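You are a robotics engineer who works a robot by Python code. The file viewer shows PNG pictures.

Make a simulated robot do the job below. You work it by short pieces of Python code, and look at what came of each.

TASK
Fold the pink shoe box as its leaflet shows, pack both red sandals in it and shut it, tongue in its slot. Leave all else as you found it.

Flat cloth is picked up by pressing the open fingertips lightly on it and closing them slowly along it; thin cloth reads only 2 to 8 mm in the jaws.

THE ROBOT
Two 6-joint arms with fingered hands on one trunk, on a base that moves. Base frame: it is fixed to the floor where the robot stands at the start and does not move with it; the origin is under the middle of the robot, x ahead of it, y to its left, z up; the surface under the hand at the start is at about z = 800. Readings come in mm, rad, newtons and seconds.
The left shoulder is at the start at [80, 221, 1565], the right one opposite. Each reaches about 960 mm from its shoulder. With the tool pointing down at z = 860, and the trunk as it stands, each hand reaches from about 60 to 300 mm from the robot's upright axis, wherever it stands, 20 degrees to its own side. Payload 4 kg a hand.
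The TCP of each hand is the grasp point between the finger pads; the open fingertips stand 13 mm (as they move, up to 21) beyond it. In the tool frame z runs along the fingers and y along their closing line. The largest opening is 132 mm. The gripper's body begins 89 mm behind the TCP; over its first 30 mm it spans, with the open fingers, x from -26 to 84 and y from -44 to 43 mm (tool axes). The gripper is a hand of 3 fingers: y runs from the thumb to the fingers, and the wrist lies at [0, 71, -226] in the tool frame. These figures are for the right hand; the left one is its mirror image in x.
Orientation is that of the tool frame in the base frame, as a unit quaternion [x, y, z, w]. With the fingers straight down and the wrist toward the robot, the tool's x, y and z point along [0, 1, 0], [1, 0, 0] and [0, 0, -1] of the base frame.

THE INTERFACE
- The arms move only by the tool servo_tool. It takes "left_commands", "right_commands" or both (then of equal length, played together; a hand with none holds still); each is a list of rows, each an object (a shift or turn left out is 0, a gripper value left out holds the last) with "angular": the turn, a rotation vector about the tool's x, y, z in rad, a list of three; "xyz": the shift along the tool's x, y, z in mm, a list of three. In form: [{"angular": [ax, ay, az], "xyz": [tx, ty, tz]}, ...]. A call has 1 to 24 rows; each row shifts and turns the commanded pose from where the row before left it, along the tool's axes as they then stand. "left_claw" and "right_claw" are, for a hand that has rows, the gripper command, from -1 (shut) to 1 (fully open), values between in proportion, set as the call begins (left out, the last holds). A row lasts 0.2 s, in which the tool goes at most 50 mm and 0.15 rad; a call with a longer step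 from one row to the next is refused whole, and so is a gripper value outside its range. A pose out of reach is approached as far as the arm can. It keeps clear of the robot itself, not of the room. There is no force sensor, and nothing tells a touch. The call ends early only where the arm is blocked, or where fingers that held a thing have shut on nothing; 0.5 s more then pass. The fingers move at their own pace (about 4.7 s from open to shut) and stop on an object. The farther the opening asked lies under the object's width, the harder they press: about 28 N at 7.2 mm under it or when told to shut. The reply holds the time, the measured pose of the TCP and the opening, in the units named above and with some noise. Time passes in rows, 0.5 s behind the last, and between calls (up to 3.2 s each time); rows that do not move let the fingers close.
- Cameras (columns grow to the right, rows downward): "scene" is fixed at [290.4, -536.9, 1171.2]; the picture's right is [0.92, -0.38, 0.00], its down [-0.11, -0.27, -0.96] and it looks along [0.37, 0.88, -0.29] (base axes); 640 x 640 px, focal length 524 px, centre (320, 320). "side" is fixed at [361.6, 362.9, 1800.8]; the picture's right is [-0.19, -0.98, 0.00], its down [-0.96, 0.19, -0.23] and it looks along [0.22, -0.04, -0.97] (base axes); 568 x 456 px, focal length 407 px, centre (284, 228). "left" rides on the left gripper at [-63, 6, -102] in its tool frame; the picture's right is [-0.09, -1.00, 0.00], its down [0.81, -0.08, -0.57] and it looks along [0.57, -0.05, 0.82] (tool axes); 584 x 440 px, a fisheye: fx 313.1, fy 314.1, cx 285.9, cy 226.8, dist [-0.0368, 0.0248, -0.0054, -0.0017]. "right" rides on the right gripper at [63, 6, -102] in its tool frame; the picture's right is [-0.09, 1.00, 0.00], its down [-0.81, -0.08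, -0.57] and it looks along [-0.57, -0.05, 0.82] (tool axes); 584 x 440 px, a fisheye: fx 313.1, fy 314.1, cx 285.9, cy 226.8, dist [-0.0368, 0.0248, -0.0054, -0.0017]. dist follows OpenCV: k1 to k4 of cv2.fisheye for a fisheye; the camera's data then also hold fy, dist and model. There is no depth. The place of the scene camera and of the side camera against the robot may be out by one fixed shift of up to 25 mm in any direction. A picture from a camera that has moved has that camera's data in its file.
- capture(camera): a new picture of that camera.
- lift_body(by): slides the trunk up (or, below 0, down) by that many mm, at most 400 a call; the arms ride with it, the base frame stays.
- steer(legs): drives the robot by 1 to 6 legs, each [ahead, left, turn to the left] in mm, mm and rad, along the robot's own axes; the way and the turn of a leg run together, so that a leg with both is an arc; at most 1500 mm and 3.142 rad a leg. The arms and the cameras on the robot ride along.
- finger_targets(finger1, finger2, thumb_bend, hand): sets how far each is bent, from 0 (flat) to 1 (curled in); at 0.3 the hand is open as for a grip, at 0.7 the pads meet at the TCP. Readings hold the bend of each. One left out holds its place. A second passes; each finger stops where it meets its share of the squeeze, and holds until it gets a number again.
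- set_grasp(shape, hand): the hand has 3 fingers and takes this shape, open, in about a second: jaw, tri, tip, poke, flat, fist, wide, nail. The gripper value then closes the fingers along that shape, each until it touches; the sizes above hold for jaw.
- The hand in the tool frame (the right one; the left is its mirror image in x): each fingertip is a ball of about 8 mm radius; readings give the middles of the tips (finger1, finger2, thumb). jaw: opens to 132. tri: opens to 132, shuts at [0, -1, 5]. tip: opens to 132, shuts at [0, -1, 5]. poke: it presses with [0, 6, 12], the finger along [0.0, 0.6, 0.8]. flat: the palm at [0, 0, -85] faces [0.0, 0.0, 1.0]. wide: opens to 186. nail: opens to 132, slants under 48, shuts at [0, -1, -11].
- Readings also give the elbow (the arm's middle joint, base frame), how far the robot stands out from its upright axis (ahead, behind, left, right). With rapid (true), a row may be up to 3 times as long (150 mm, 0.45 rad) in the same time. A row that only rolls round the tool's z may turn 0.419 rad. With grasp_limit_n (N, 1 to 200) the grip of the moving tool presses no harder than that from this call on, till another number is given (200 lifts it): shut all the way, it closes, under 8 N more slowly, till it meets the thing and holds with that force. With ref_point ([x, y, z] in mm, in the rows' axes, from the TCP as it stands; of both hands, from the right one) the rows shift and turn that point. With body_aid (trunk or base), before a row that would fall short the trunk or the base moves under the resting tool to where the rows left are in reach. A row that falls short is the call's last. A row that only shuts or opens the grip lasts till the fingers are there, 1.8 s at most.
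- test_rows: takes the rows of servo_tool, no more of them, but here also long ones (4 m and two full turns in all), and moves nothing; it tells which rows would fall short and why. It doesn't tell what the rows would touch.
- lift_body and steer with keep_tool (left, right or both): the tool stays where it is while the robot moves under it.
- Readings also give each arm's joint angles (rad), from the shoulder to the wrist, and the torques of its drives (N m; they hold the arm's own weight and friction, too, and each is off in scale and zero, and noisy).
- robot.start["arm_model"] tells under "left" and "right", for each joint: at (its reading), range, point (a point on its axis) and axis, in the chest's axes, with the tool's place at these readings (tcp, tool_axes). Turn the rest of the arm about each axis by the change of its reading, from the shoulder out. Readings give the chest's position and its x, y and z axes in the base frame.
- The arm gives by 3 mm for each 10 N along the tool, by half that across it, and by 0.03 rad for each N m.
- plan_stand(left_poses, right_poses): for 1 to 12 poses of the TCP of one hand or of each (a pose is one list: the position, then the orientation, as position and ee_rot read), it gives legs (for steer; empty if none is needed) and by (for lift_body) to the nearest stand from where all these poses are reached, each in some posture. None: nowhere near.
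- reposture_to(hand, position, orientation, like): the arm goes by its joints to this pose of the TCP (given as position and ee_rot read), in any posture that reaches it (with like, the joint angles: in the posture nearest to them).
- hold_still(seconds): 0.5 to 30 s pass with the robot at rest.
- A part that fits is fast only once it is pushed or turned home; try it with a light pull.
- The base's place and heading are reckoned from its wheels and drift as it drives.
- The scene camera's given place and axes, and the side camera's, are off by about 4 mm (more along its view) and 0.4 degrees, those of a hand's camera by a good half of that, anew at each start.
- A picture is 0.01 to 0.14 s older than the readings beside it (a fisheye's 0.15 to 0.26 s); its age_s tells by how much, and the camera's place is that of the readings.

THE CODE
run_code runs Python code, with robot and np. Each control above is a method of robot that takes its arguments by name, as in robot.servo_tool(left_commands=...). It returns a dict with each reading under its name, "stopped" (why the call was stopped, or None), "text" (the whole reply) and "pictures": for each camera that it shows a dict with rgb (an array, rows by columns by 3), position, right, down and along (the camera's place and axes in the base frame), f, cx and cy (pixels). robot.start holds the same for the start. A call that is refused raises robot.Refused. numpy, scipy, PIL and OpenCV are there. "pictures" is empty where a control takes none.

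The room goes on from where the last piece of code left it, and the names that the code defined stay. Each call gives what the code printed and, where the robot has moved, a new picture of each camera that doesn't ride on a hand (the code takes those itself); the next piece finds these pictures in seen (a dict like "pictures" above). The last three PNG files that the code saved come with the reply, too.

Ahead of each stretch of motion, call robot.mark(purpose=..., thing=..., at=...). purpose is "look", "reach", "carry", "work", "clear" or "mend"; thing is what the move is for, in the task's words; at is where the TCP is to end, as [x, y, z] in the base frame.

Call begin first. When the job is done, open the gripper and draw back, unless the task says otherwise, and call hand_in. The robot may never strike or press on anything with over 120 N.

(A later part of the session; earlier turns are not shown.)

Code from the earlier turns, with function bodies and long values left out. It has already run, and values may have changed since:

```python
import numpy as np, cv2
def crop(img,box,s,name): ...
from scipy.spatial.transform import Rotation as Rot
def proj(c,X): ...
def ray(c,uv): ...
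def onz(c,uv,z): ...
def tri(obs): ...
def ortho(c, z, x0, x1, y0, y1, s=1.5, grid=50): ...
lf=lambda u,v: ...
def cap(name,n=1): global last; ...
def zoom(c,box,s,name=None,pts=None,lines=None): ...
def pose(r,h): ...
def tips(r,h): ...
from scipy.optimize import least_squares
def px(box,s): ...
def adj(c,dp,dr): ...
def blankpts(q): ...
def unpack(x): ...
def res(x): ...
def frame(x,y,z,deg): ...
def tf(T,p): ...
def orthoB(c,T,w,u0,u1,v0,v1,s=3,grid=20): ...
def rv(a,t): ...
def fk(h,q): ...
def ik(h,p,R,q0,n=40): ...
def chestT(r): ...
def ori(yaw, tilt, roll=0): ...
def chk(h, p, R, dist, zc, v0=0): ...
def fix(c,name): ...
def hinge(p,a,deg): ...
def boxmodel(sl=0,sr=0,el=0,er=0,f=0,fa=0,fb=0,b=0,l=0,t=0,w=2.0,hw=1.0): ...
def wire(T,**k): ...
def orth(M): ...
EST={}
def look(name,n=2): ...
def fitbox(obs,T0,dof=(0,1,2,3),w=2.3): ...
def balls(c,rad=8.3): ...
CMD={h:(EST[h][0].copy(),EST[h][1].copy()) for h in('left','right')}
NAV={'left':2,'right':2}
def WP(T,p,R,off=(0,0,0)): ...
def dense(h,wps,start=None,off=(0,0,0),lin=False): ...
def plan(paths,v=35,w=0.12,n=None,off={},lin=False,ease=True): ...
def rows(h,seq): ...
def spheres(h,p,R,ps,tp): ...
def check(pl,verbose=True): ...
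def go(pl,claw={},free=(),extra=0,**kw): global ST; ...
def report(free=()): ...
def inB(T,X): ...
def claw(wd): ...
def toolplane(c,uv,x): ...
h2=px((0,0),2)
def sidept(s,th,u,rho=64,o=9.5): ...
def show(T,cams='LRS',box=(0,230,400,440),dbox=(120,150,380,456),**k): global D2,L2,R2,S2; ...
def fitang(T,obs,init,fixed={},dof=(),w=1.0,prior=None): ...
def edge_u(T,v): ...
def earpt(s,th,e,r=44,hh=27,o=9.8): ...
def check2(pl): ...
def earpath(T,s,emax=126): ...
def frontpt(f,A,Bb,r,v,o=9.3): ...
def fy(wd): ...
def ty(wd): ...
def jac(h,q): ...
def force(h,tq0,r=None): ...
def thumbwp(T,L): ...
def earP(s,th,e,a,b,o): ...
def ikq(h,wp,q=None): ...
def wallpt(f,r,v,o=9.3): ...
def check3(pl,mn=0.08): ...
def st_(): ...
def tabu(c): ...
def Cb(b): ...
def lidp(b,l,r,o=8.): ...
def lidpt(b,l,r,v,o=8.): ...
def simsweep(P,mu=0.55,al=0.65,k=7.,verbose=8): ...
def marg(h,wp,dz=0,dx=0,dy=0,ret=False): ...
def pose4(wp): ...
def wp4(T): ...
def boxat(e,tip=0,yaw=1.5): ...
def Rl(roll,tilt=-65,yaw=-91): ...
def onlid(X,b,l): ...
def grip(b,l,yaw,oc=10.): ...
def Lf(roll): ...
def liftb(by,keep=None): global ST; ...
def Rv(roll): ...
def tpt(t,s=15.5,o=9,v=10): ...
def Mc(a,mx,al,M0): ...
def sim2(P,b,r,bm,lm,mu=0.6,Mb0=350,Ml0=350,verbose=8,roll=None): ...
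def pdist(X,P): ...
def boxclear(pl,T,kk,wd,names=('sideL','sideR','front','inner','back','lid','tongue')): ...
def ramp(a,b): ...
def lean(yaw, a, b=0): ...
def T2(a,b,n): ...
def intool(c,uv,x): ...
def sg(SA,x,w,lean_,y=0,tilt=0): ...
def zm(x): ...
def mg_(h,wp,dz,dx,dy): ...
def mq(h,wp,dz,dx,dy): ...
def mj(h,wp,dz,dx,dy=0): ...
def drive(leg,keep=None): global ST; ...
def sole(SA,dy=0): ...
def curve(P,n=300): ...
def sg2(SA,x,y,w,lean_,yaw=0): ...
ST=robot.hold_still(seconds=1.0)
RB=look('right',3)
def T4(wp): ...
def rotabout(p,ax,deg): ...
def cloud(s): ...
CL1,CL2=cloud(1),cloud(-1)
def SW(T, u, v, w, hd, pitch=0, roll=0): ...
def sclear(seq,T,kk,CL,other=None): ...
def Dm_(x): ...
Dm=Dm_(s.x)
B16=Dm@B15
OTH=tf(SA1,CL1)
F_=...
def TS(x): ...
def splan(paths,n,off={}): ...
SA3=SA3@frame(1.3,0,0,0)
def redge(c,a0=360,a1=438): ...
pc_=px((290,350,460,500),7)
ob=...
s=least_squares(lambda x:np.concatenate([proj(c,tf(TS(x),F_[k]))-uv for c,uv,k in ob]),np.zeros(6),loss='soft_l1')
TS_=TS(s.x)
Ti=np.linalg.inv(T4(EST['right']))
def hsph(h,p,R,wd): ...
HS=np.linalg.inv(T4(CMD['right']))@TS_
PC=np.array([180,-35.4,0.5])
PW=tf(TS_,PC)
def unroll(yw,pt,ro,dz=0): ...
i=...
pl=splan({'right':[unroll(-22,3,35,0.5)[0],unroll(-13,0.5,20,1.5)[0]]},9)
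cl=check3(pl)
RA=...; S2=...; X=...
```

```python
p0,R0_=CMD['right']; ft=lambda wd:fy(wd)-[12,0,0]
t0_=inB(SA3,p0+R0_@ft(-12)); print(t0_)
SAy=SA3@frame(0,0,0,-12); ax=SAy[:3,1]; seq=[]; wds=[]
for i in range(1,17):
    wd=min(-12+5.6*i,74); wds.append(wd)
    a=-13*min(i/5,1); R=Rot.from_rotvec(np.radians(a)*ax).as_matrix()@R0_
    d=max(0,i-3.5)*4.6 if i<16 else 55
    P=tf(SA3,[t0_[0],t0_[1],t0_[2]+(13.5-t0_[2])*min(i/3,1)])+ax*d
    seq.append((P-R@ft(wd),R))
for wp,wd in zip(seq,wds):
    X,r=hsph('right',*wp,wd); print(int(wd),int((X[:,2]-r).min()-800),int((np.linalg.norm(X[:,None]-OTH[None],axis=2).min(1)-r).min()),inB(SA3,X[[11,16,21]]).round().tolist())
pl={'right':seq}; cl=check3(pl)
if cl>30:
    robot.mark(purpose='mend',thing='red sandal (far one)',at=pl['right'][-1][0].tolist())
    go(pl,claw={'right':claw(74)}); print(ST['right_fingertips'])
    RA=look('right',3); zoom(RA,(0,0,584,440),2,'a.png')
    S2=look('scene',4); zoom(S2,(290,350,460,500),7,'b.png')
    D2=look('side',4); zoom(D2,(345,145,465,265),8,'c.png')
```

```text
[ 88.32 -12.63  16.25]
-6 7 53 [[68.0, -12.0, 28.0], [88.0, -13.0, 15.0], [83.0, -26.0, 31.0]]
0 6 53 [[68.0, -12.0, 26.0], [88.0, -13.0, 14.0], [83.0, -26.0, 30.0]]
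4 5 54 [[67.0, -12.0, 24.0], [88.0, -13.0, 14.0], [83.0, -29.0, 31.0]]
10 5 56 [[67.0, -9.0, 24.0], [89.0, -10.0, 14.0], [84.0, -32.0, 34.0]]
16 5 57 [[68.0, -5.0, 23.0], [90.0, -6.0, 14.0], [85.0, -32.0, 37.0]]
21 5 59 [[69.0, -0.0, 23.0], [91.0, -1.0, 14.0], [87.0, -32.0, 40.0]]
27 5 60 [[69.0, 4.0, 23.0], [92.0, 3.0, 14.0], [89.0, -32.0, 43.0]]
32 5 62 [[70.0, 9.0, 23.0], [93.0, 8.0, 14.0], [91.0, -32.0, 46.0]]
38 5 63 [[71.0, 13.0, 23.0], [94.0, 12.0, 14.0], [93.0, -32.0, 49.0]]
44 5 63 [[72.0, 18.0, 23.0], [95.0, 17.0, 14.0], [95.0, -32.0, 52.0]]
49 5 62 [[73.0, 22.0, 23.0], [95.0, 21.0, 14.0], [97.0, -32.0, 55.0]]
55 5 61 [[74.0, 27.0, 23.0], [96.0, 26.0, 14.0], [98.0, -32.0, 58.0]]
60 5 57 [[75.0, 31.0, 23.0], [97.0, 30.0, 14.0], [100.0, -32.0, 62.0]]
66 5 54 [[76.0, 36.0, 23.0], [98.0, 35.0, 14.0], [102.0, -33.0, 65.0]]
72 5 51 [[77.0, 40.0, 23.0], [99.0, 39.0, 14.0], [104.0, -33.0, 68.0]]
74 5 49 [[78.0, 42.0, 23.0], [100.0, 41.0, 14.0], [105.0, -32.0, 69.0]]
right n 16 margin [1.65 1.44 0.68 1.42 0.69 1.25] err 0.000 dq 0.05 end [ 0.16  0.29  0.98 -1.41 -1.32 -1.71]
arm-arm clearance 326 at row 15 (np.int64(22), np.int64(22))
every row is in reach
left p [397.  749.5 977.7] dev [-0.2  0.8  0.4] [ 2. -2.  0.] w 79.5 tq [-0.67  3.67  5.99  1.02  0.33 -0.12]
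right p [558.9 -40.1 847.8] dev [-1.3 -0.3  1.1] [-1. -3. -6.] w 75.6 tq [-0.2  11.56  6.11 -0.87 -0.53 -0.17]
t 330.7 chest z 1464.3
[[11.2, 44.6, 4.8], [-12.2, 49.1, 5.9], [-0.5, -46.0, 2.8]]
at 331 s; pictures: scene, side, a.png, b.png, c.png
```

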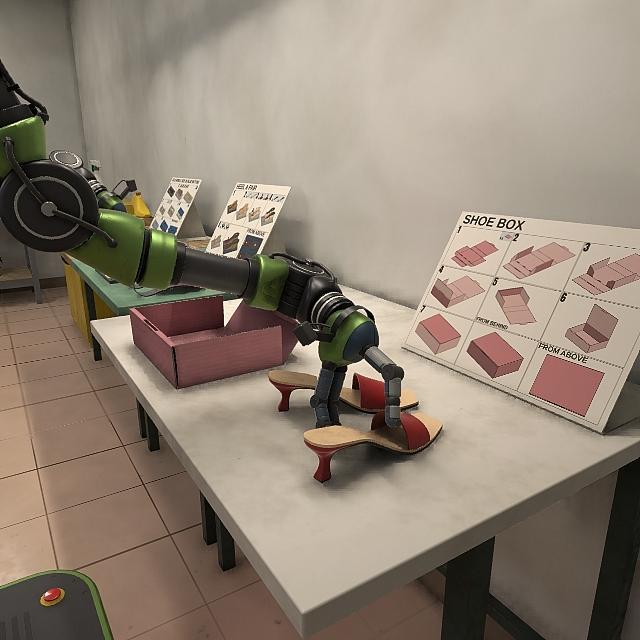

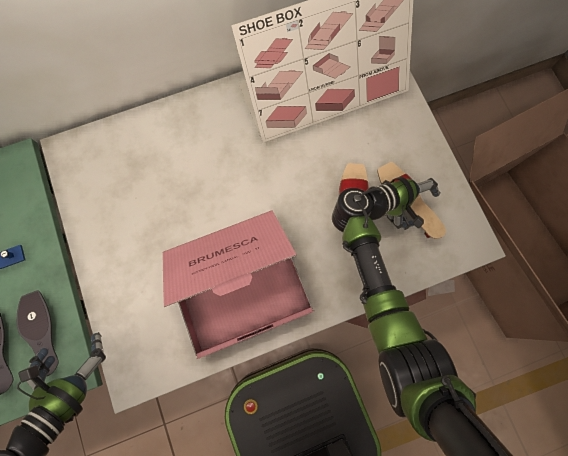

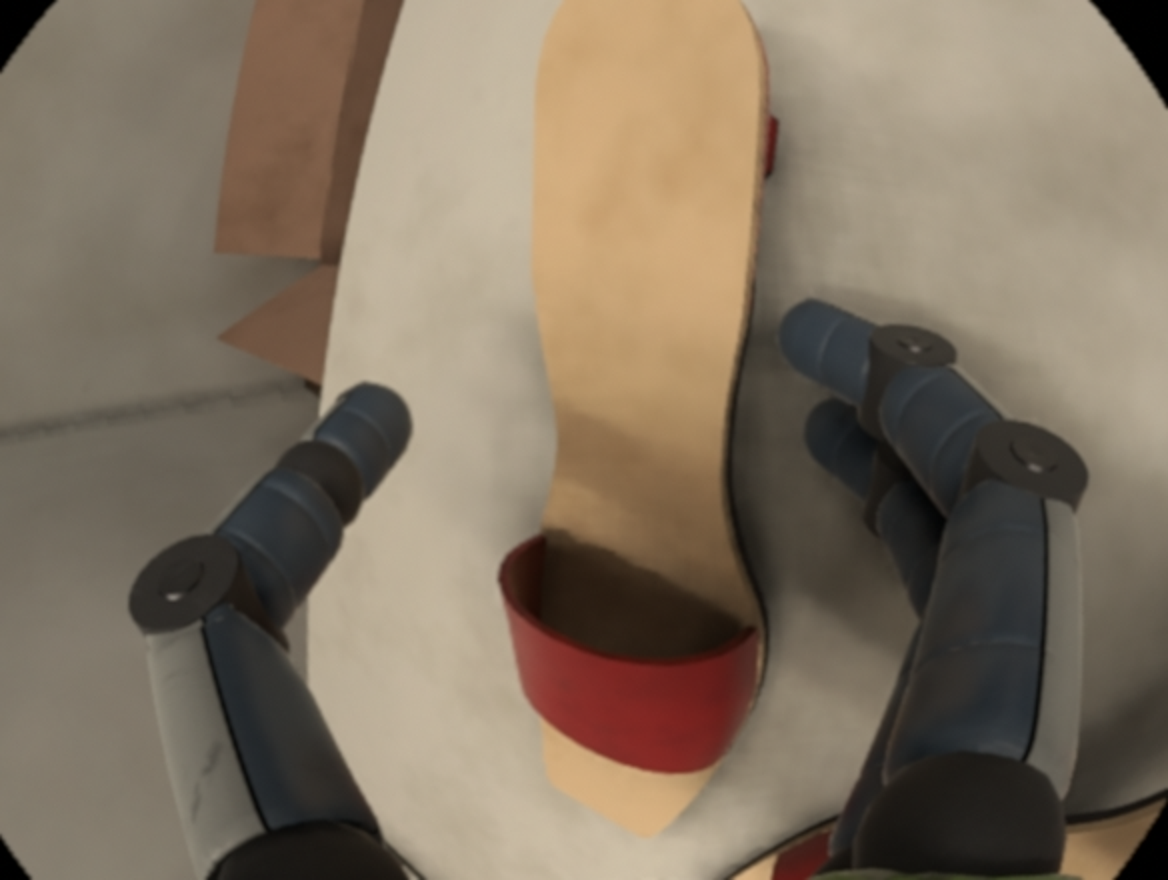

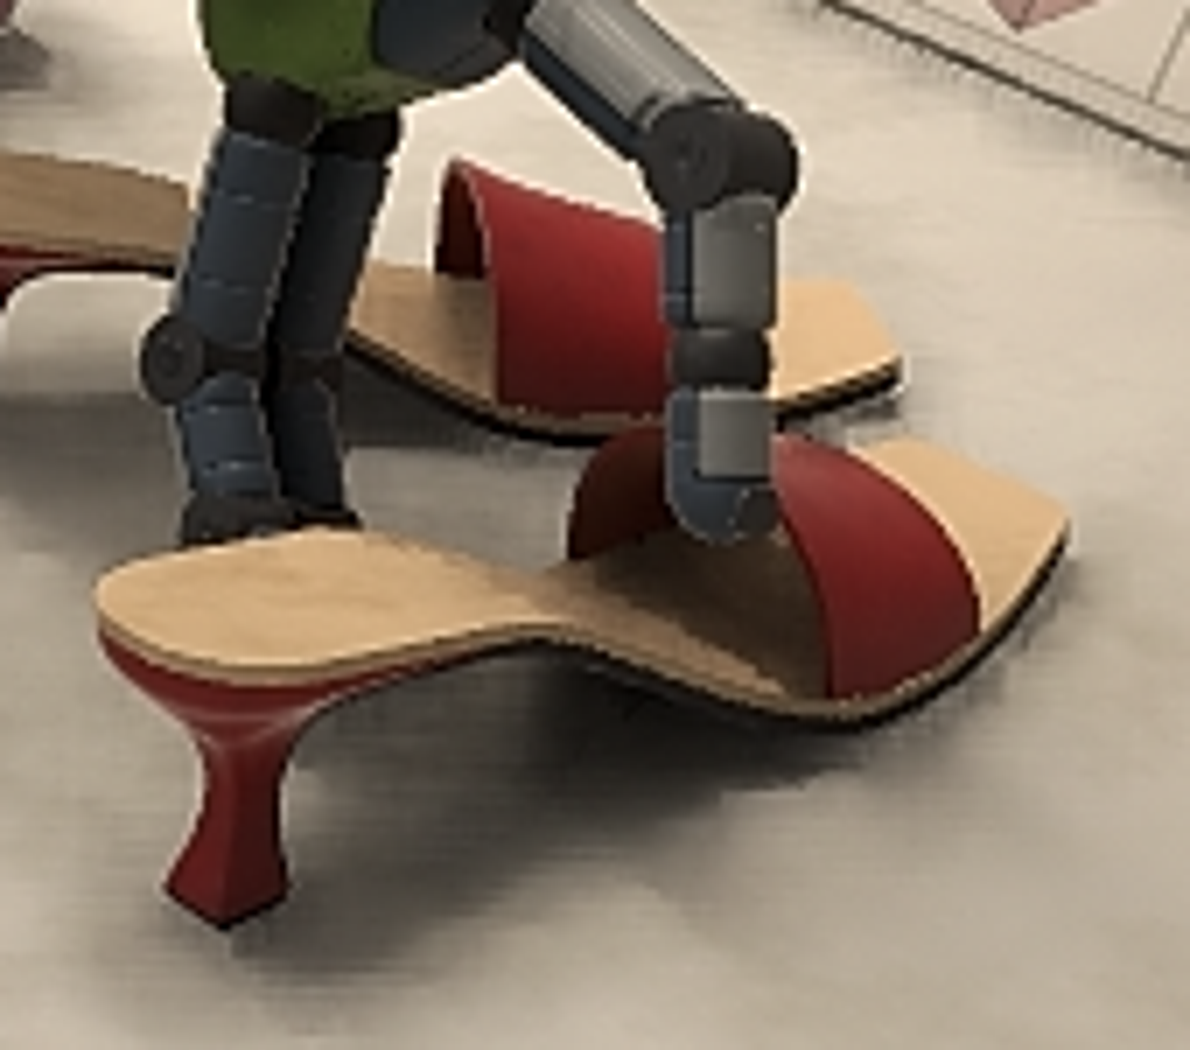

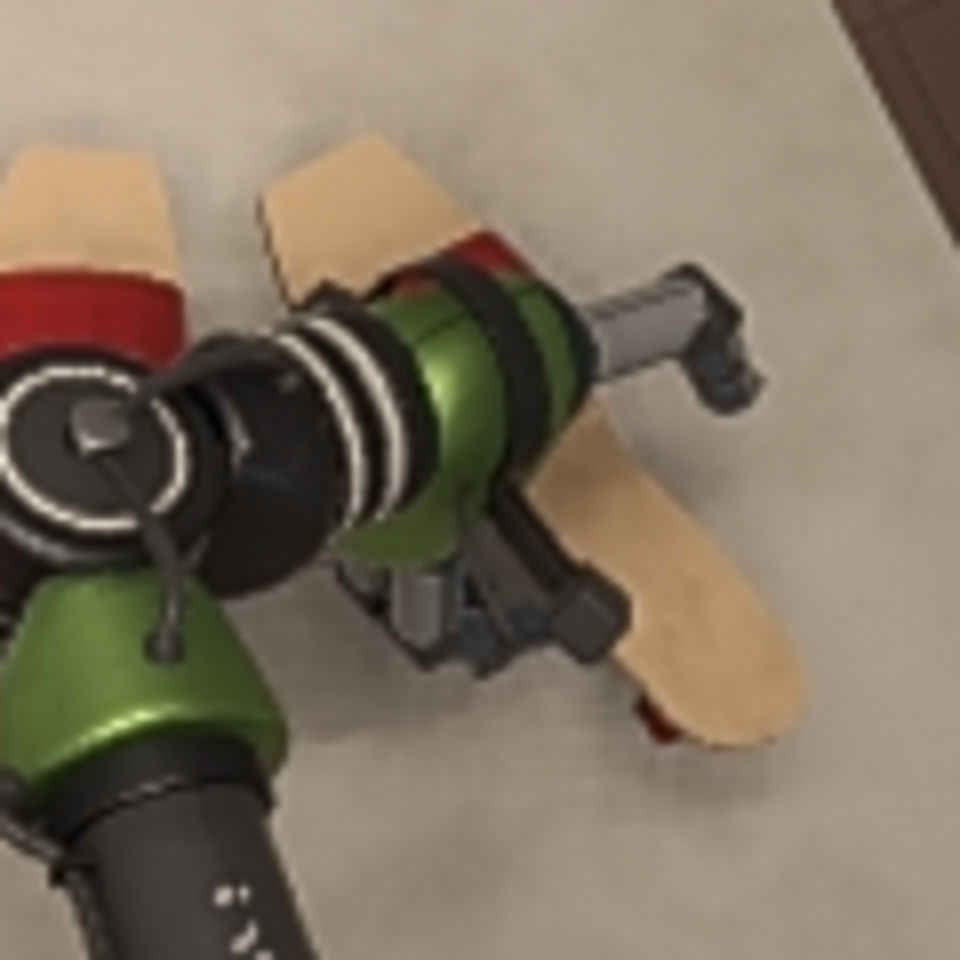

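```python
pe_=px((345,145,465,265),8)
def fitflat(ob,T,F=None):
    F=F or F_
    f=lambda x:T@frame(85+x[0],x[1],0,x[2])@frame(-85,0,0,0)
    s=least_squares(lambda x:np.concatenate([proj(c,tf(f(x),F[k]))-uv for c,uv,k in ob]),np.zeros(3),loss='soft_l1'); print(s.x,s.fun.round(1)); return f(s.x)
obR=[(RA,h2(546,536),'sR'),(RA,h2(752,627),'sL'),(RA,h2(550,786),'toeR'),(RA,h2(655,838),'toeL'),(RA,h2(779,118),'hL'),(RA,h2(774,173),'hFL')]
obS=[(S2,pc_(1070,512),'toeR'),(S2,pc_(915,437),'toeL'),(S2,pc_(826,695),'sR'),(S2,pc_(568,560),'sL'),(S2,pc_(163,897),'hL'),(S2,pc_(223,931),'hR'),(S2,pc_(292,902),'hF'),(D2,pe_(262,192),'toeL'),(D2,pe_(378,133),'toeR')]
a=fitflat(obR,SA3); b=fitflat(obS,SA3); SA4=fitflat(obR+obS,SA3)
def gpt(x,d): return np.array([x,zm(x)])+d*np.array([0.56,0.83])
gx,gz=gpt(88,-1.4)
for ln in(30,32,34): print(marg('right',sg2(SA4,gx,-1.4,gz,ln,-3),ret=True))
G4=sg2(SA4,gx,-1.4,gz,33,-3)
pl=splan({'right':[G4]},8,off={'right':fy(60)})
cl=check3(pl); Xs=tf(SA4,CL2); wds=ramp(75,54)
for wp,wd in zip(pl['right'],wds[1:]):
    X,r=hsph('right',*wp,wd); d=np.linalg.norm(X[:,None]-Xs[None],axis=2).min(1)-r; X,r=hsph('right',*wp,75); d2=np.linalg.norm(X[:,None]-Xs[None],axis=2).min(1)-r;print(round(d.min()),d.argmin(),round(d2.min()),end=' | ')
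```

```text
[ 8.71 11.06 -4.76] [ 0.1  0.7  1.9  1.   1.2 -2.4 -3.9 -0.7 -0.3  0.3 -0.3 -0.7]
[ 6.62  9.54 -4.34] [-0.5 -1.1  0.4  0.4  0.8 -0.1  0.6  0.   0.1  0.2 -0.5 -0.2 -0.5  0.6  0.2 -0.2 -0.8  0.6]
[ 8.46 10.99 -4.69] [ 0.1  0.3  2.   0.5  1.3 -2.5 -3.7 -0.9 -0.5 -0.2 -0.5 -1.2 -0.2 -1.7  0.9 -0.2  0.8 -0.9  0.9 -0.8  0.2 -1.1 -0.5 -1.5 -0.5 -0.6 -0.4 -0.7 -1.3  0.2]
(np.float64(0.48738745631256863), 2, array([ 0.33,  0.66,  0.52, -0.87, -1.42, -1.9 ]))
(np.float64(0.29187889797654565), 2, array([ 0.33,  0.75,  0.33, -0.89, -1.38, -1.84]))
(-9, None)
right n 8 margin [1.54 1.37 0.2  1.47 0.58 1.11] err 0.010 dq 0.25 end [ 0.32  0.79  0.24 -0.9  -1.37 -1.82]
arm-arm clearance 327 at row 0 (np.int64(22), np.int64(22))
every row is in reach
5 16 8 | 3 16 8 | 0 16 9 | 0 11 10 | 2 11 12 | 4 11 14 | 5 11 15 | 5 11 16 |
at 331 s; pictures: scene, side
```

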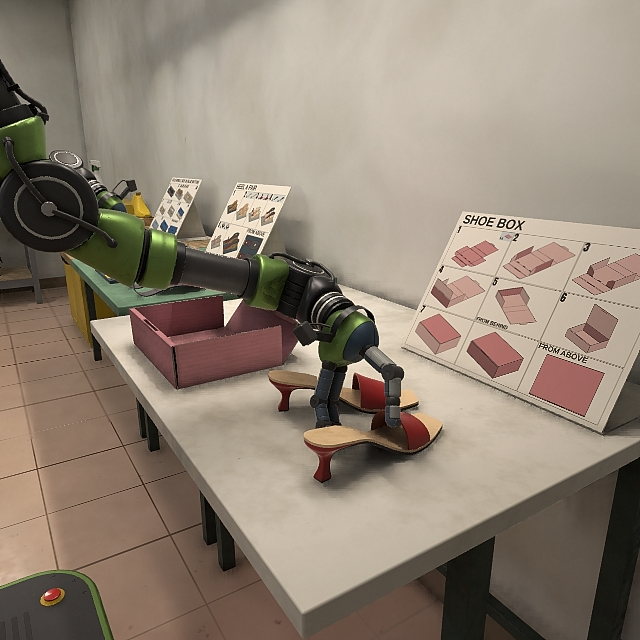

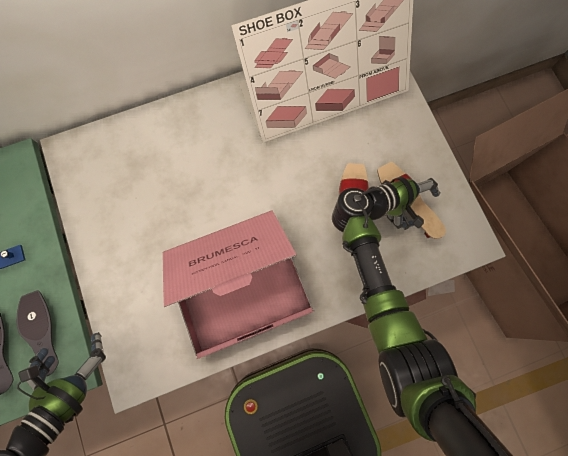

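```python
SA4=SA4@frame(-0.7,-0.4,0,0)
gx,gz=gpt(86,-1.3); G4=sg2(SA4,gx,-1.4,gz,30,-3)
pl=splan({'right':[G4]},8,off={'right':fy(66)})
cl=check3(pl)
if cl>30:
    robot.mark(purpose='mend',thing='red sandal (far one)',at=G4[0].tolist())
    NAV['right']=1
    go(pl,claw={'right':claw(64)},free=('right',)); print(ST['right_fingertips'])
    R3=look('right',4); zoom(R3,(0,0,584,440),2,'a.png',tf(SA4,np.array(list(F_.values()))),sole(SA4))
    tp=EST['right'][0]+np.array(ST['right_fingertips'])@EST['right'][1].T
    S2=look('scene',6); zoom(S2,(290,380,460,500),9,'b.png',np.r_[tp,tf(SA4,np.array(list(F_.values())))])
    for X in inB(SA4,tp): print(X.round(1),'above mid',((X[2]-zm(X[0]))*0.84).round(1))
```

```text
right n 8 margin [1.53 1.45 0.53 1.47 0.57 1.07] err 0.000 dq 0.12 end [ 0.33  0.64  0.57 -0.87 -1.43 -1.92]
arm-arm clearance 327 at row 0 (np.int64(22), np.int64(22))
every row is in reach
left p [397.1 749.1 977.7] dev [-0.1  0.4  0.4] [ 2. -2.  0.] w 79.5 tq [-0.54  3.78  6.05  0.9   0.44 -0.11]
right p [555.  -39.9 837. ] dev [-1.7 -0.5  2. ] [-2. -3. -2.] w 63.8 tq [ 0.26 16.    5.69 -0.62 -0.54 -0.18]
t 332.8 chest z 1464.8
[[11.7, 40.0, 5.3], [-12.0, 40.9, 4.7], [-0.1, -41.1, 3.8]]
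[75.6 38.9 37. ] above mid -1.0
[96.5 38.5 25.7] above mid 0.8
[ 82.7 -42.7  34.8] above mid 0.6
at 333 s; pictures: scene, side, a.png, b.png
```

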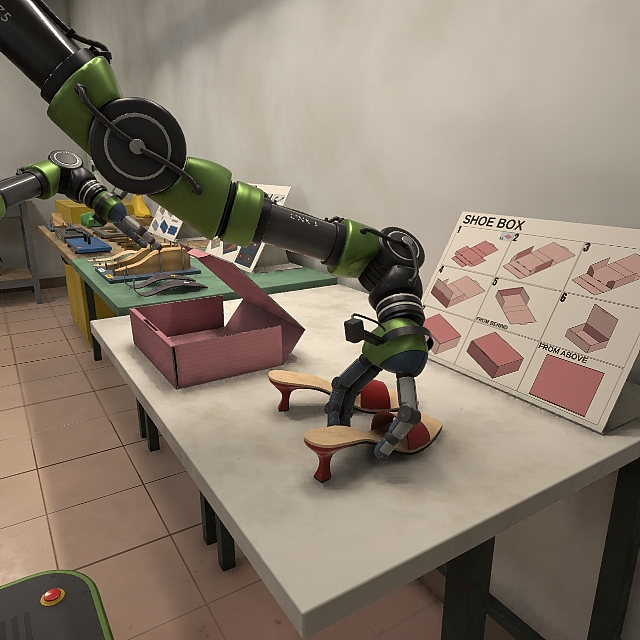

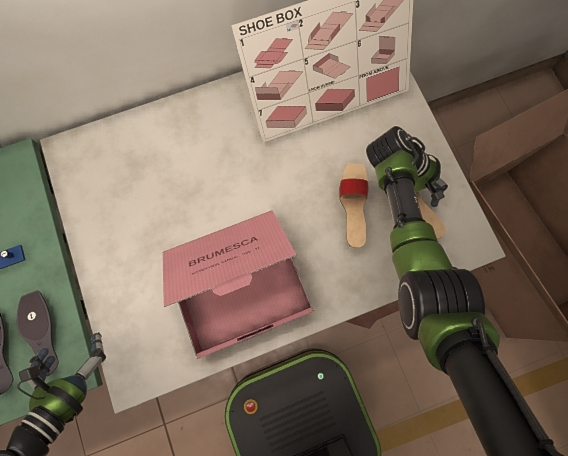

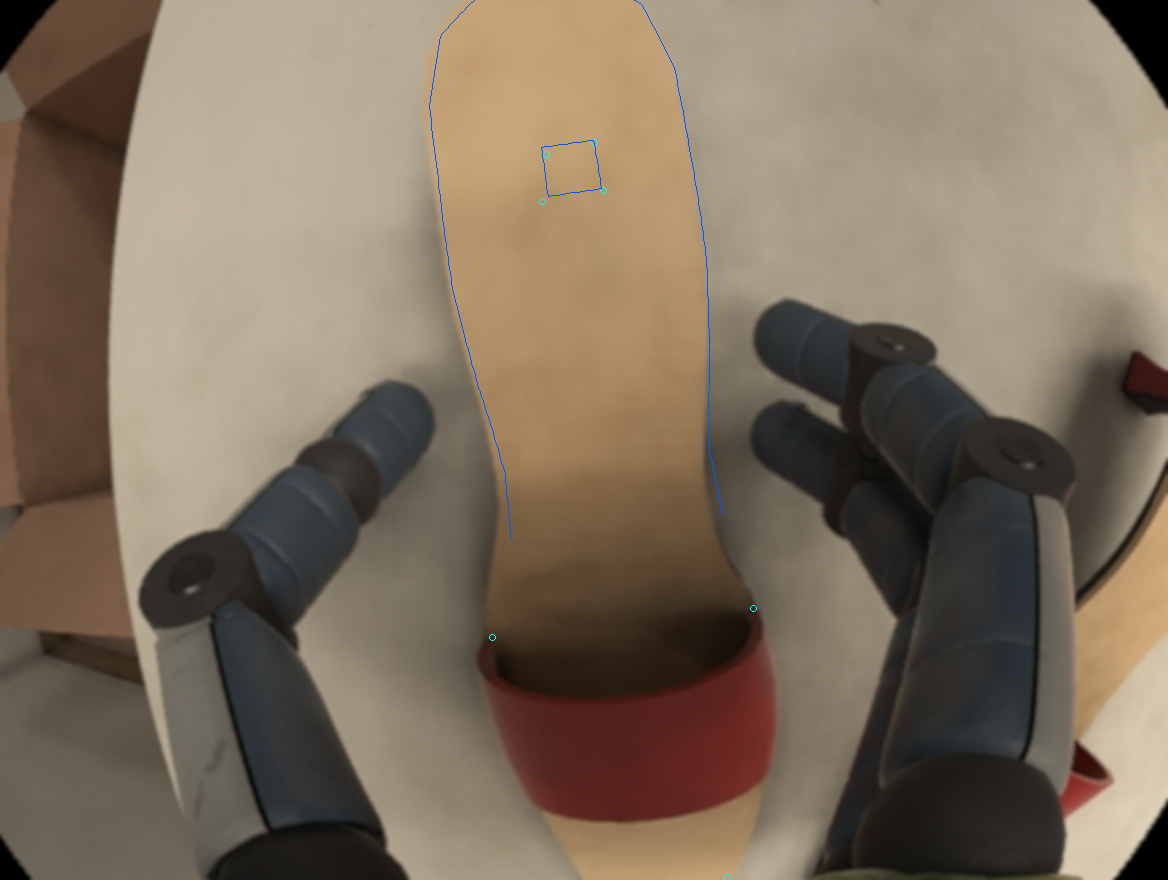

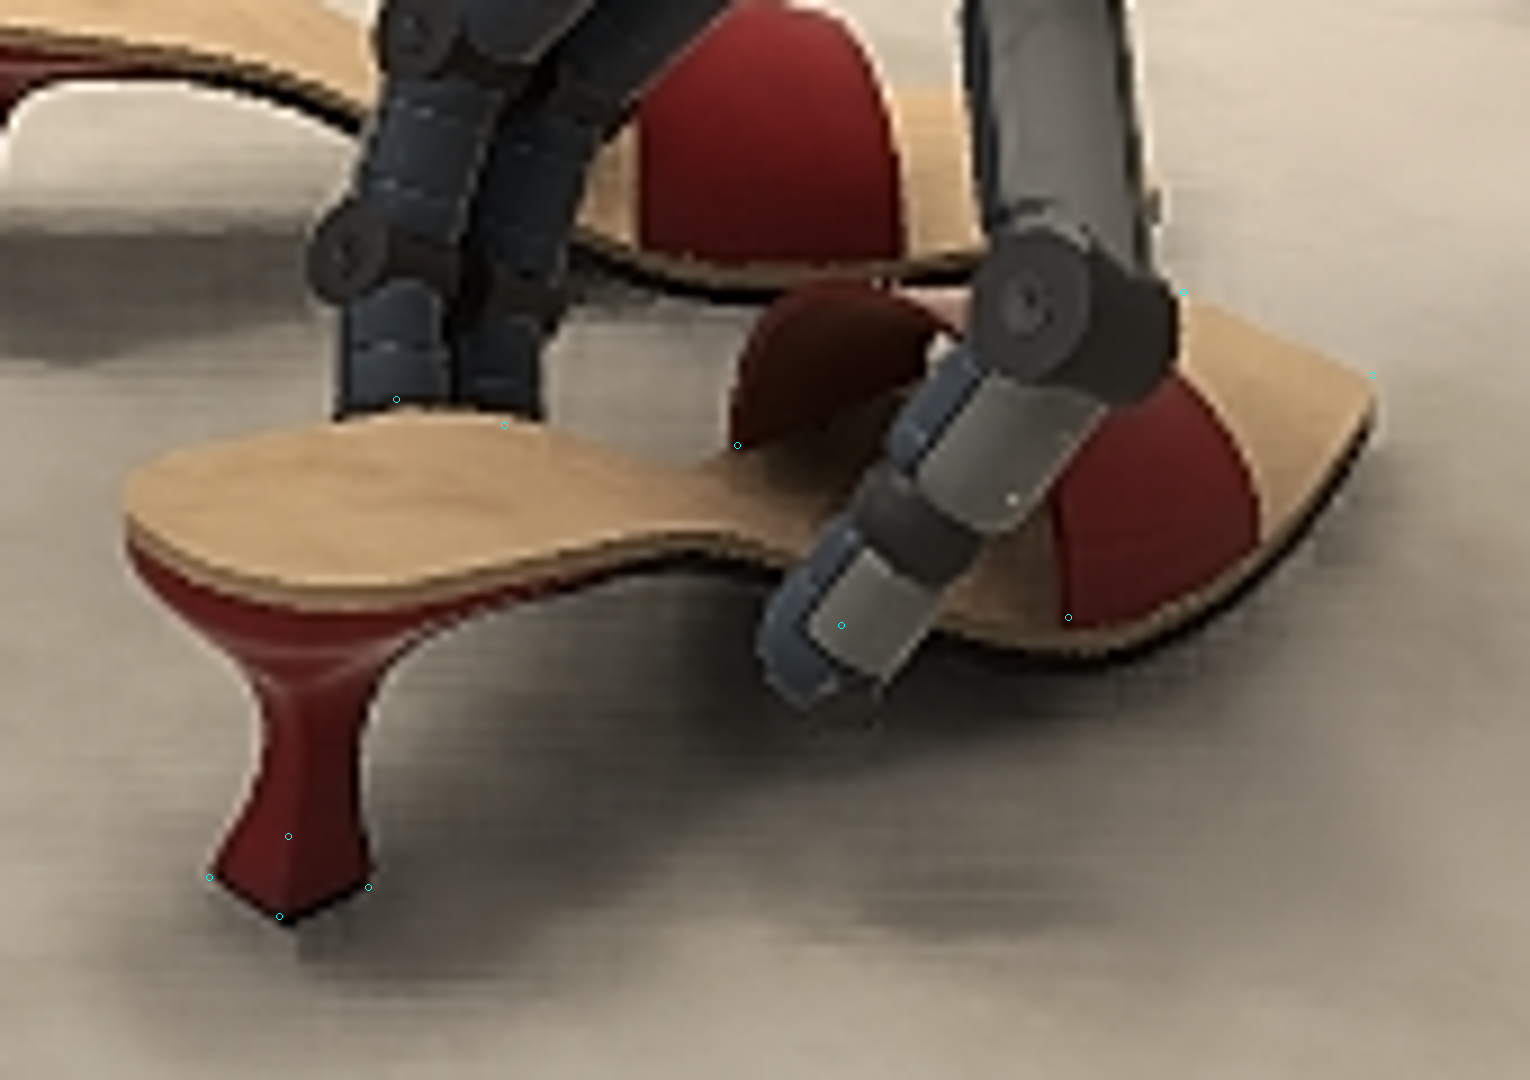

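```python
def recam(c,T):
    c=dict(c); c['position']=tf(T,c['position'])
    for k in('right','down','along'): c[k]=T[:3,:3]@c[k]
    return c
So=recam(S2,np.linalg.inv(Dm)); p8=px((400,340,560,465),8); p9=px((290,380,460,500),9)
def tt(Rc,Sc,L):
    p,R=Rc['tool']
    for a,b in L:
        X,r=tri([(Rc,a),(Sc,b)]); n=np.cross(ray(Rc,a),ray(Sc,b)); n/=np.linalg.norm(n); print((R.T@(X-p)).round(1),'skew',round(n@(Sc['position']-Rc['position']),1),n.round(2))
    print()
tt(RB,So,[(h2(220,565),p8(886,370)),(h2(980,440),p8(388,155)),(h2(840,342),p8(340,350)),(h2(456,420),p8(661,606))])
tt(R3,S2,[(h2(190,575),p9(1027,301)),(h2(1022,450),p9(410,35)),(h2(893,343),p9(345,252)),(h2(393,422),p9(817,648))])
print(R3['tool'][1].round(2))
zoom(R3,(40,140,560,340),3,'a.png',np.array(tp)); zoom(S2,(300,340,440,470),10,'b.png',tp)
```

```text
[  8.6 -55.7 -46.6] skew 2.2 [ 0.73 -0.39  0.56]
[ 20.7  49.7 -46.1] skew 2.9 [ 0.65 -0.67 -0.36]
[ 18.3  42.8 -11.8] skew 2.3 [ 0.69 -0.67 -0.28]
[ -0.1 -27.7   2.6] skew 2.0 [ 0.79 -0.57  0.21]

[ 10.2 -58.9 -47.3] skew -2.8 [ 0.81 -0.2   0.55]
[ 16.8  61.7 -43.3] skew 1.2 [ 0.71 -0.55 -0.45]
[ 18.1  54.8 -10.7] skew 0.0 [ 0.76 -0.54 -0.37]
[  0.5 -40.8   6.9] skew -3.0 [ 0.9  -0.37  0.23]

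[[-0.85 -0.24 -0.48]
 [-0.19  0.97 -0.14]
 [ 0.5  -0.03 -0.87]]
at 333 s; pictures: a.png, b.png
```

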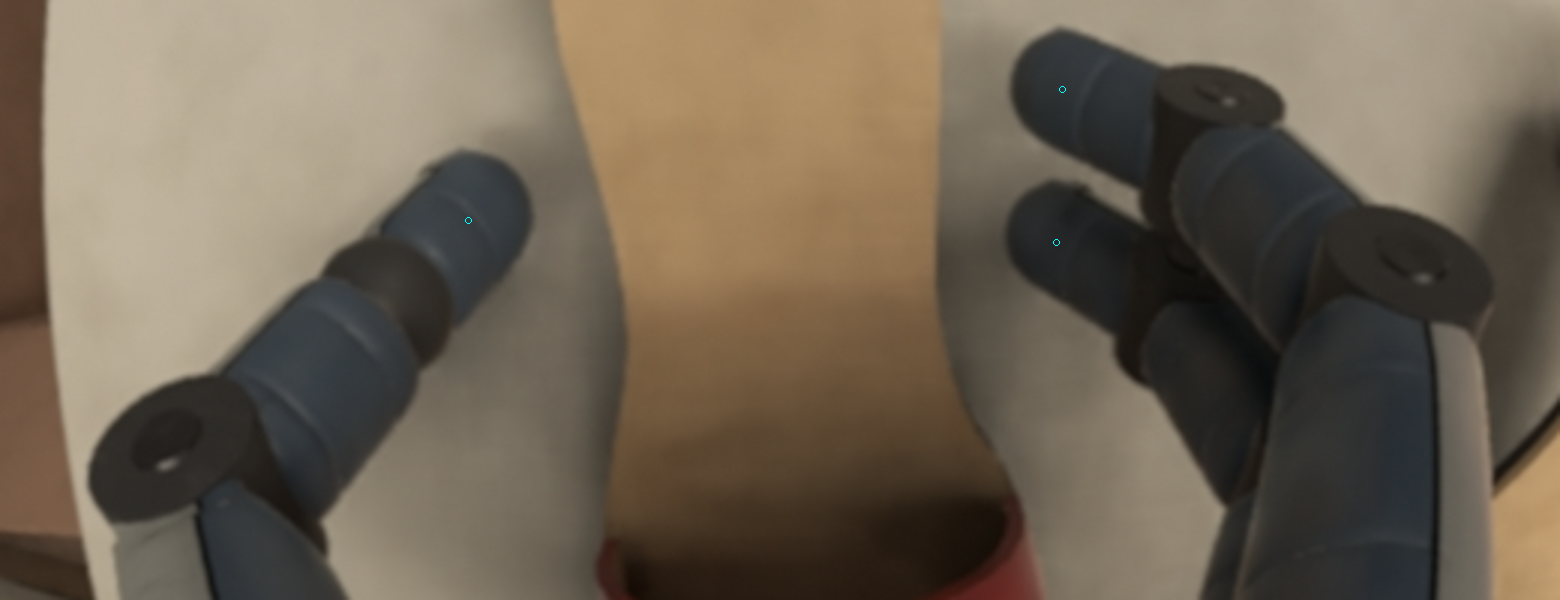

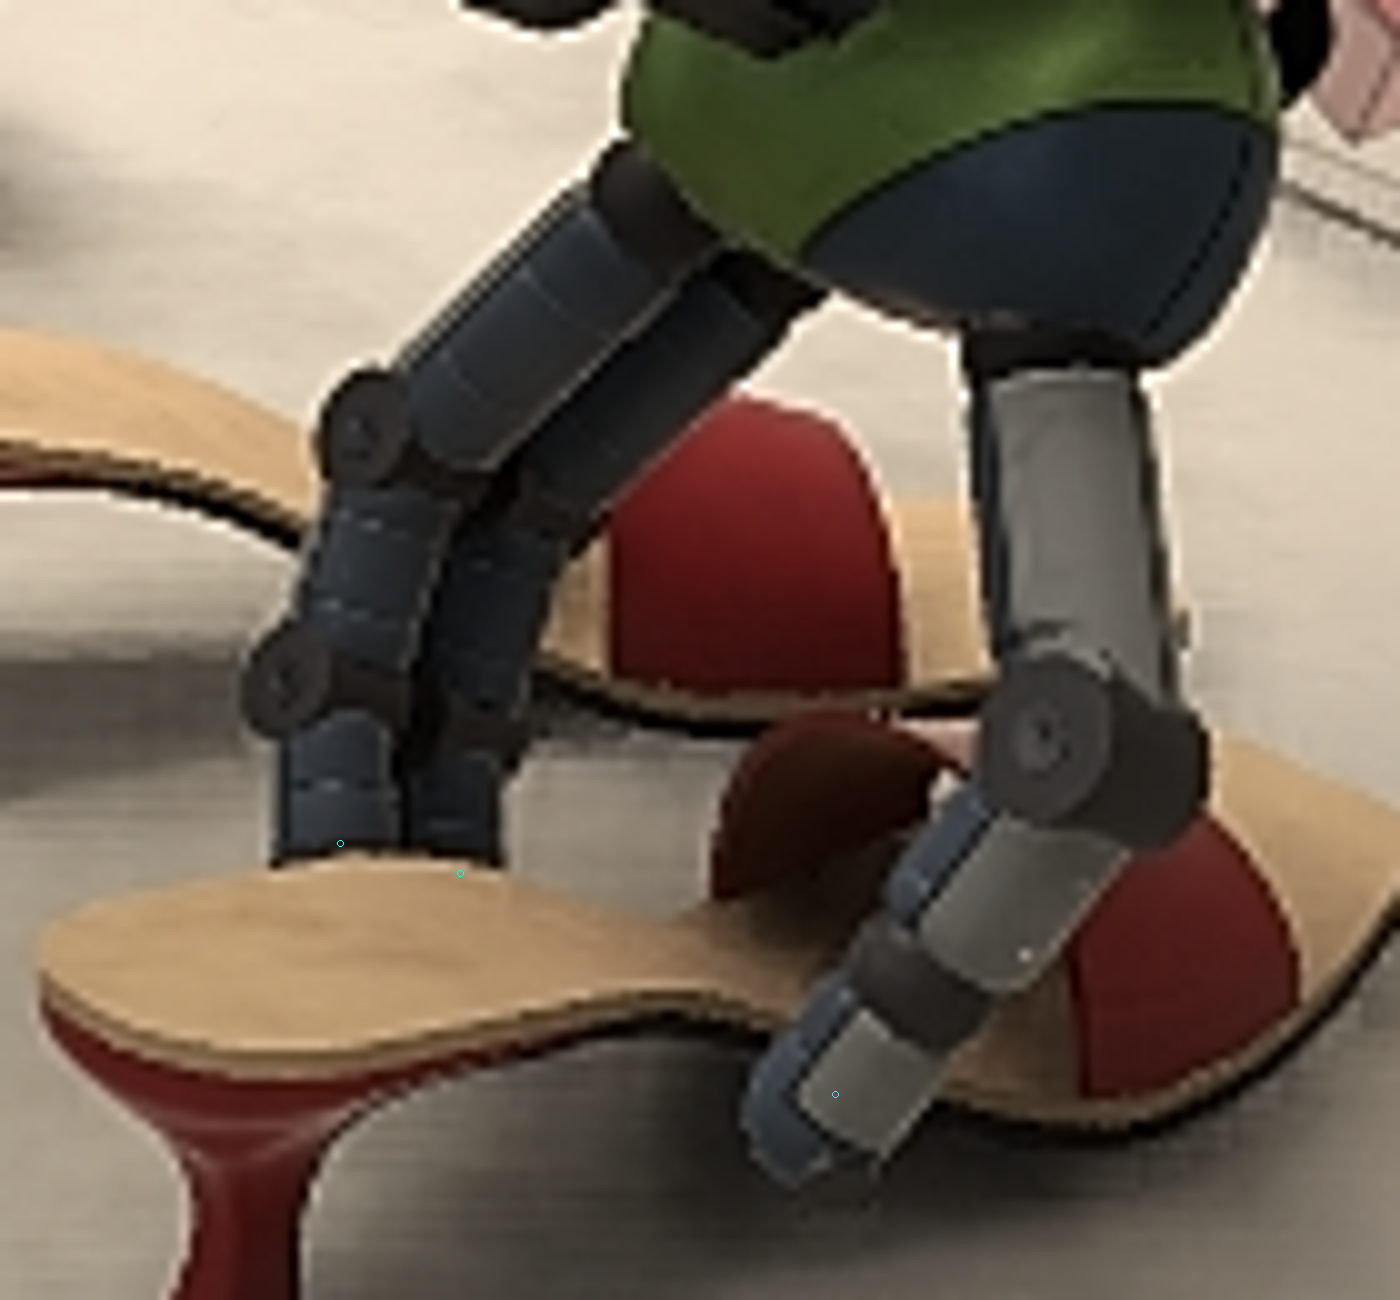

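```python
p10=px((300,340,440,470),10); p3=px((40,140,560,340),3)
def align(Rc,Sc,L,extra):
    p,R=Rc['tool']; P=[(p+R@intool(Rc,a,x),b) for a,b,x in L]+[(p+R@np.array(t),b) for t,b in extra]
    f=lambda x:recam(Sc,frame(x[0]*0.87,-x[0]*0.48,x[1],0))
    s=least_squares(lambda x:np.concatenate([proj(f(x),X)-b for X,b in P]),[0,0.]); print(s.x,s.fun.round(1)); return f(s.x)
def edges(Rc,Sc,sets):
    p,R=Rc['tool']
    for E,P in sets:
        print([ (R.T@(min((tri([(Sc,s),(Rc,uv)]) for s in E),key=lambda t:t[1][0])[0]-p)).round(1).tolist() for uv in P])
for xs in((11,22,20.5),(10,20.5,19.5)):
    Sa=align(R3,S2,[(p3(167,440),p10(1043,736),xs[0]),(p3(1412,258),p10(360,430),xs[1]),(p3(1217,93),p10(285,681),xs[2])],[((0,-41.2,4.0),p10(815,1118))])
    ne2=[p10(*s) for s in curve([(40,950),(70,1000),(130,1035),(200,1052),(270,1055),(350,1048),(450,1028),(550,1005),(620,994),(690,992),(750,1001),(790,1013),(950,1085)])]
    fe2=[p10(*s) for s in curve([(60,920),(130,897),(200,880),(280,866),(360,856),(430,856),(500,868),(560,890),(620,910),(660,918),(700,910)])]
    edges(R3,Sa,[(ne2,[p3(*u) for u in[(552,0),(570,80),(592,160),(615,240),(628,320),(624,400)]]),(fe2,[p3(*u) for u in[(941,0),(941,100),(938,200),(937,280),(945,360)]])])
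    Sb=align(RB,So,[(h2(220,565),p8(886,370),xs[0]),(h2(980,440),p8(388,155),xs[1]),(h2(840,342),p8(340,350),xs[2])],[((0,-28.4,3.7),p8(661,606))])
    ne3=[p8(*s) for s in curve([(125,468),(170,500),(240,523),(320,534),(400,537),(480,536),(560,537),(615,545),(760,625)])]
    fe3=[p8(*s) for s in curve([(140,445),(240,440),(340,438),(400,445),(450,465),(510,495),(570,523),(605,538)])]
    edges(RB,Sb,[(ne3,[h2(*u) for u in[(450,280),(465,330),(480,380),(493,430),(499,480)]]),(fe3,[h2(*u) for u in[(710,270),(710,320),(708,370),(706,420),(708,470)]])])
    print()
```

```text
[1.42 4.05] [-0.9  0.1  0.2 -0.8  0.1 -0.1  0.7  0.8]
[[30.2, -22.9, 1.6], [20.8, -21.9, -0.9], [10.7, -20.6, -2.6], [-0.5, -19.5, -3.7], [-13.4, -19.9, -4.0], [-28.8, -23.1, -2.8]]
[[26.8, 22.4, -0.2], [15.2, 21.8, -3.1], [2.2, 21.4, -4.4], [-10.6, 21.7, -3.8], [-25.3, 23.5, -3.3]]
[-2.29  1.36] [-1.4 -0.5 -0.2 -0.2  0.8 -1.5  0.9  2.1]
[[30.9, -22.0, -0.3], [21.9, -20.5, -2.1], [12.3, -19.2, -3.3], [1.3, -18.7, -3.3], [-11.3, -19.6, -2.1]]
[[28.7, 22.8, -0.4], [20.0, 22.4, -2.3], [10.2, 22.1, -2.5], [-0.8, 22.0, -2.0], [-13.4, 23.0, -1.2]]

[1.37 2.77] [ 0.1  0.4 -0.4 -0.5 -0.5  0.3  0.7 -0.1]
[[29.9, -23.1, 2.6], [20.4, -22.1, 0.2], [10.1, -20.9, -1.6], [-1.2, -19.7, -2.7], [-14.0, -20.1, -2.9], [-30.0, -23.5, -1.6]]
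[[26.4, 22.6, 1.1], [14.6, 22.0, -1.9], [1.4, 21.6, -3.3], [-11.4, 21.9, -2.7], [-26.3, 23.7, -2.2]]
[-2.28  0.02] [-0.4 -0.3 -0.8  0.2  0.2 -1.1  1.   1.1]
[[30.4, -22.4, 0.8], [21.4, -20.8, -1.0], [11.7, -19.5, -2.2], [0.7, -18.9, -2.2], [-12.4, -20.0, -0.8]]
[[28.2, 23.0, 0.8], [19.4, 22.6, -1.0], [9.6, 22.3, -1.3], [-1.6, 22.3, -0.8], [-14.5, 23.2, 0.0]]
at 333 s; pictures: none, as the robot has not moved
```

```python
p,R=CMD['right']; g=(p+R@[0,1.3,-1.8],R)
robot.mark(purpose='mend',thing='red sandal (far one)',at=g[0].tolist())
go({'right':[g]*7},claw={'right':claw(33)})
print(ST['right_fingertips'],ST['right_bend'])
R2=look('right',3); zoom(R2,(0,0,584,440),2,'c.png'); print(redge(R3),redge(R2))
HS=np.linalg.inv(T4(CMD['right']))@SA4; c4=inB(B16,tf(SA4,[85,0,0])); hd4=np.degrees(np.arctan2(*(np.linalg.inv(B16)@SA4)[1::-1,0])); print(c4,hd4)
if 38<ST['right_grip_width']<47 and abs(redge(R3)-redge(R2))<8:
    pl=splan({'right':[SW(B16,c4[0]-3,c4[1]+1,26,hd4+1,-2)]},8); check3(pl)
    robot.mark(purpose='carry',thing='red sandal (far one)',at=SW(B16,146,-30,3,90)[0].tolist())
    go(pl); print(ST['right_fingertips'])
RA=look('right',3); zoom(RA,(0,0,584,440),2,'a.png'); print(redge(RA))
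S2=look('scene',4); zoom(S2,(290,350,460,500),7,'b.png',tips(ST,'right'))
```

```text
left p [397.2 749.1 977.7] dev [-0.   0.4  0.4] [ 2. -2. -2.] w 79.5 tq [-1.    3.72  5.87  1.03  0.3  -0.09]
right p [556.8 -38.7 838.6] dev [ 0.4 -0.6  1.1] [-1. -1. -1.] w 42.7 tq [ 0.11 17.95  5.24 -0.75 -0.57 -0.21]
t 334.2 chest z 1464.8
[[12.1, 28.7, 4.8], [-11.9, 29.2, 4.8], [0.1, -27.5, 3.0]] [0.58, 0.58, 0.57]
409.9550466351348 408.7768442677722
[ 126.95 -471.99    0.  ] 7.2883666265247005
right n 8 margin [1.53 1.55 0.58 1.99 0.49 0.94] err 0.000 dq 0.06 end [ 0.33  0.51  0.89 -0.85 -1.52 -2.06]
arm-arm clearance 399 at row 7 (np.int64(22), np.int64(22))
every row is in reach
left p [397.1 749.1 977.7] dev [-0.1  0.4  0.4] [ 2. -2. -2.] w 79.5 tq [-0.5   4.31  5.59  1.01  0.38 -0.15]
right p [553.  -38.3 864.3] dev [-0.1 -0.7  0.7] [3. 1. 0.] w 42.7 tq [-0.7  15.5   6.46 -0.83 -0.57 -0.1 ]
t 336.0 chest z 1464.8
[[12.2, 28.8, 4.0], [-11.9, 29.2, 4.8], [0.1, -27.5, 3.0]]
404.8237130039465
at 336 s; pictures: scene, side, c.png, a.png, b.png
```

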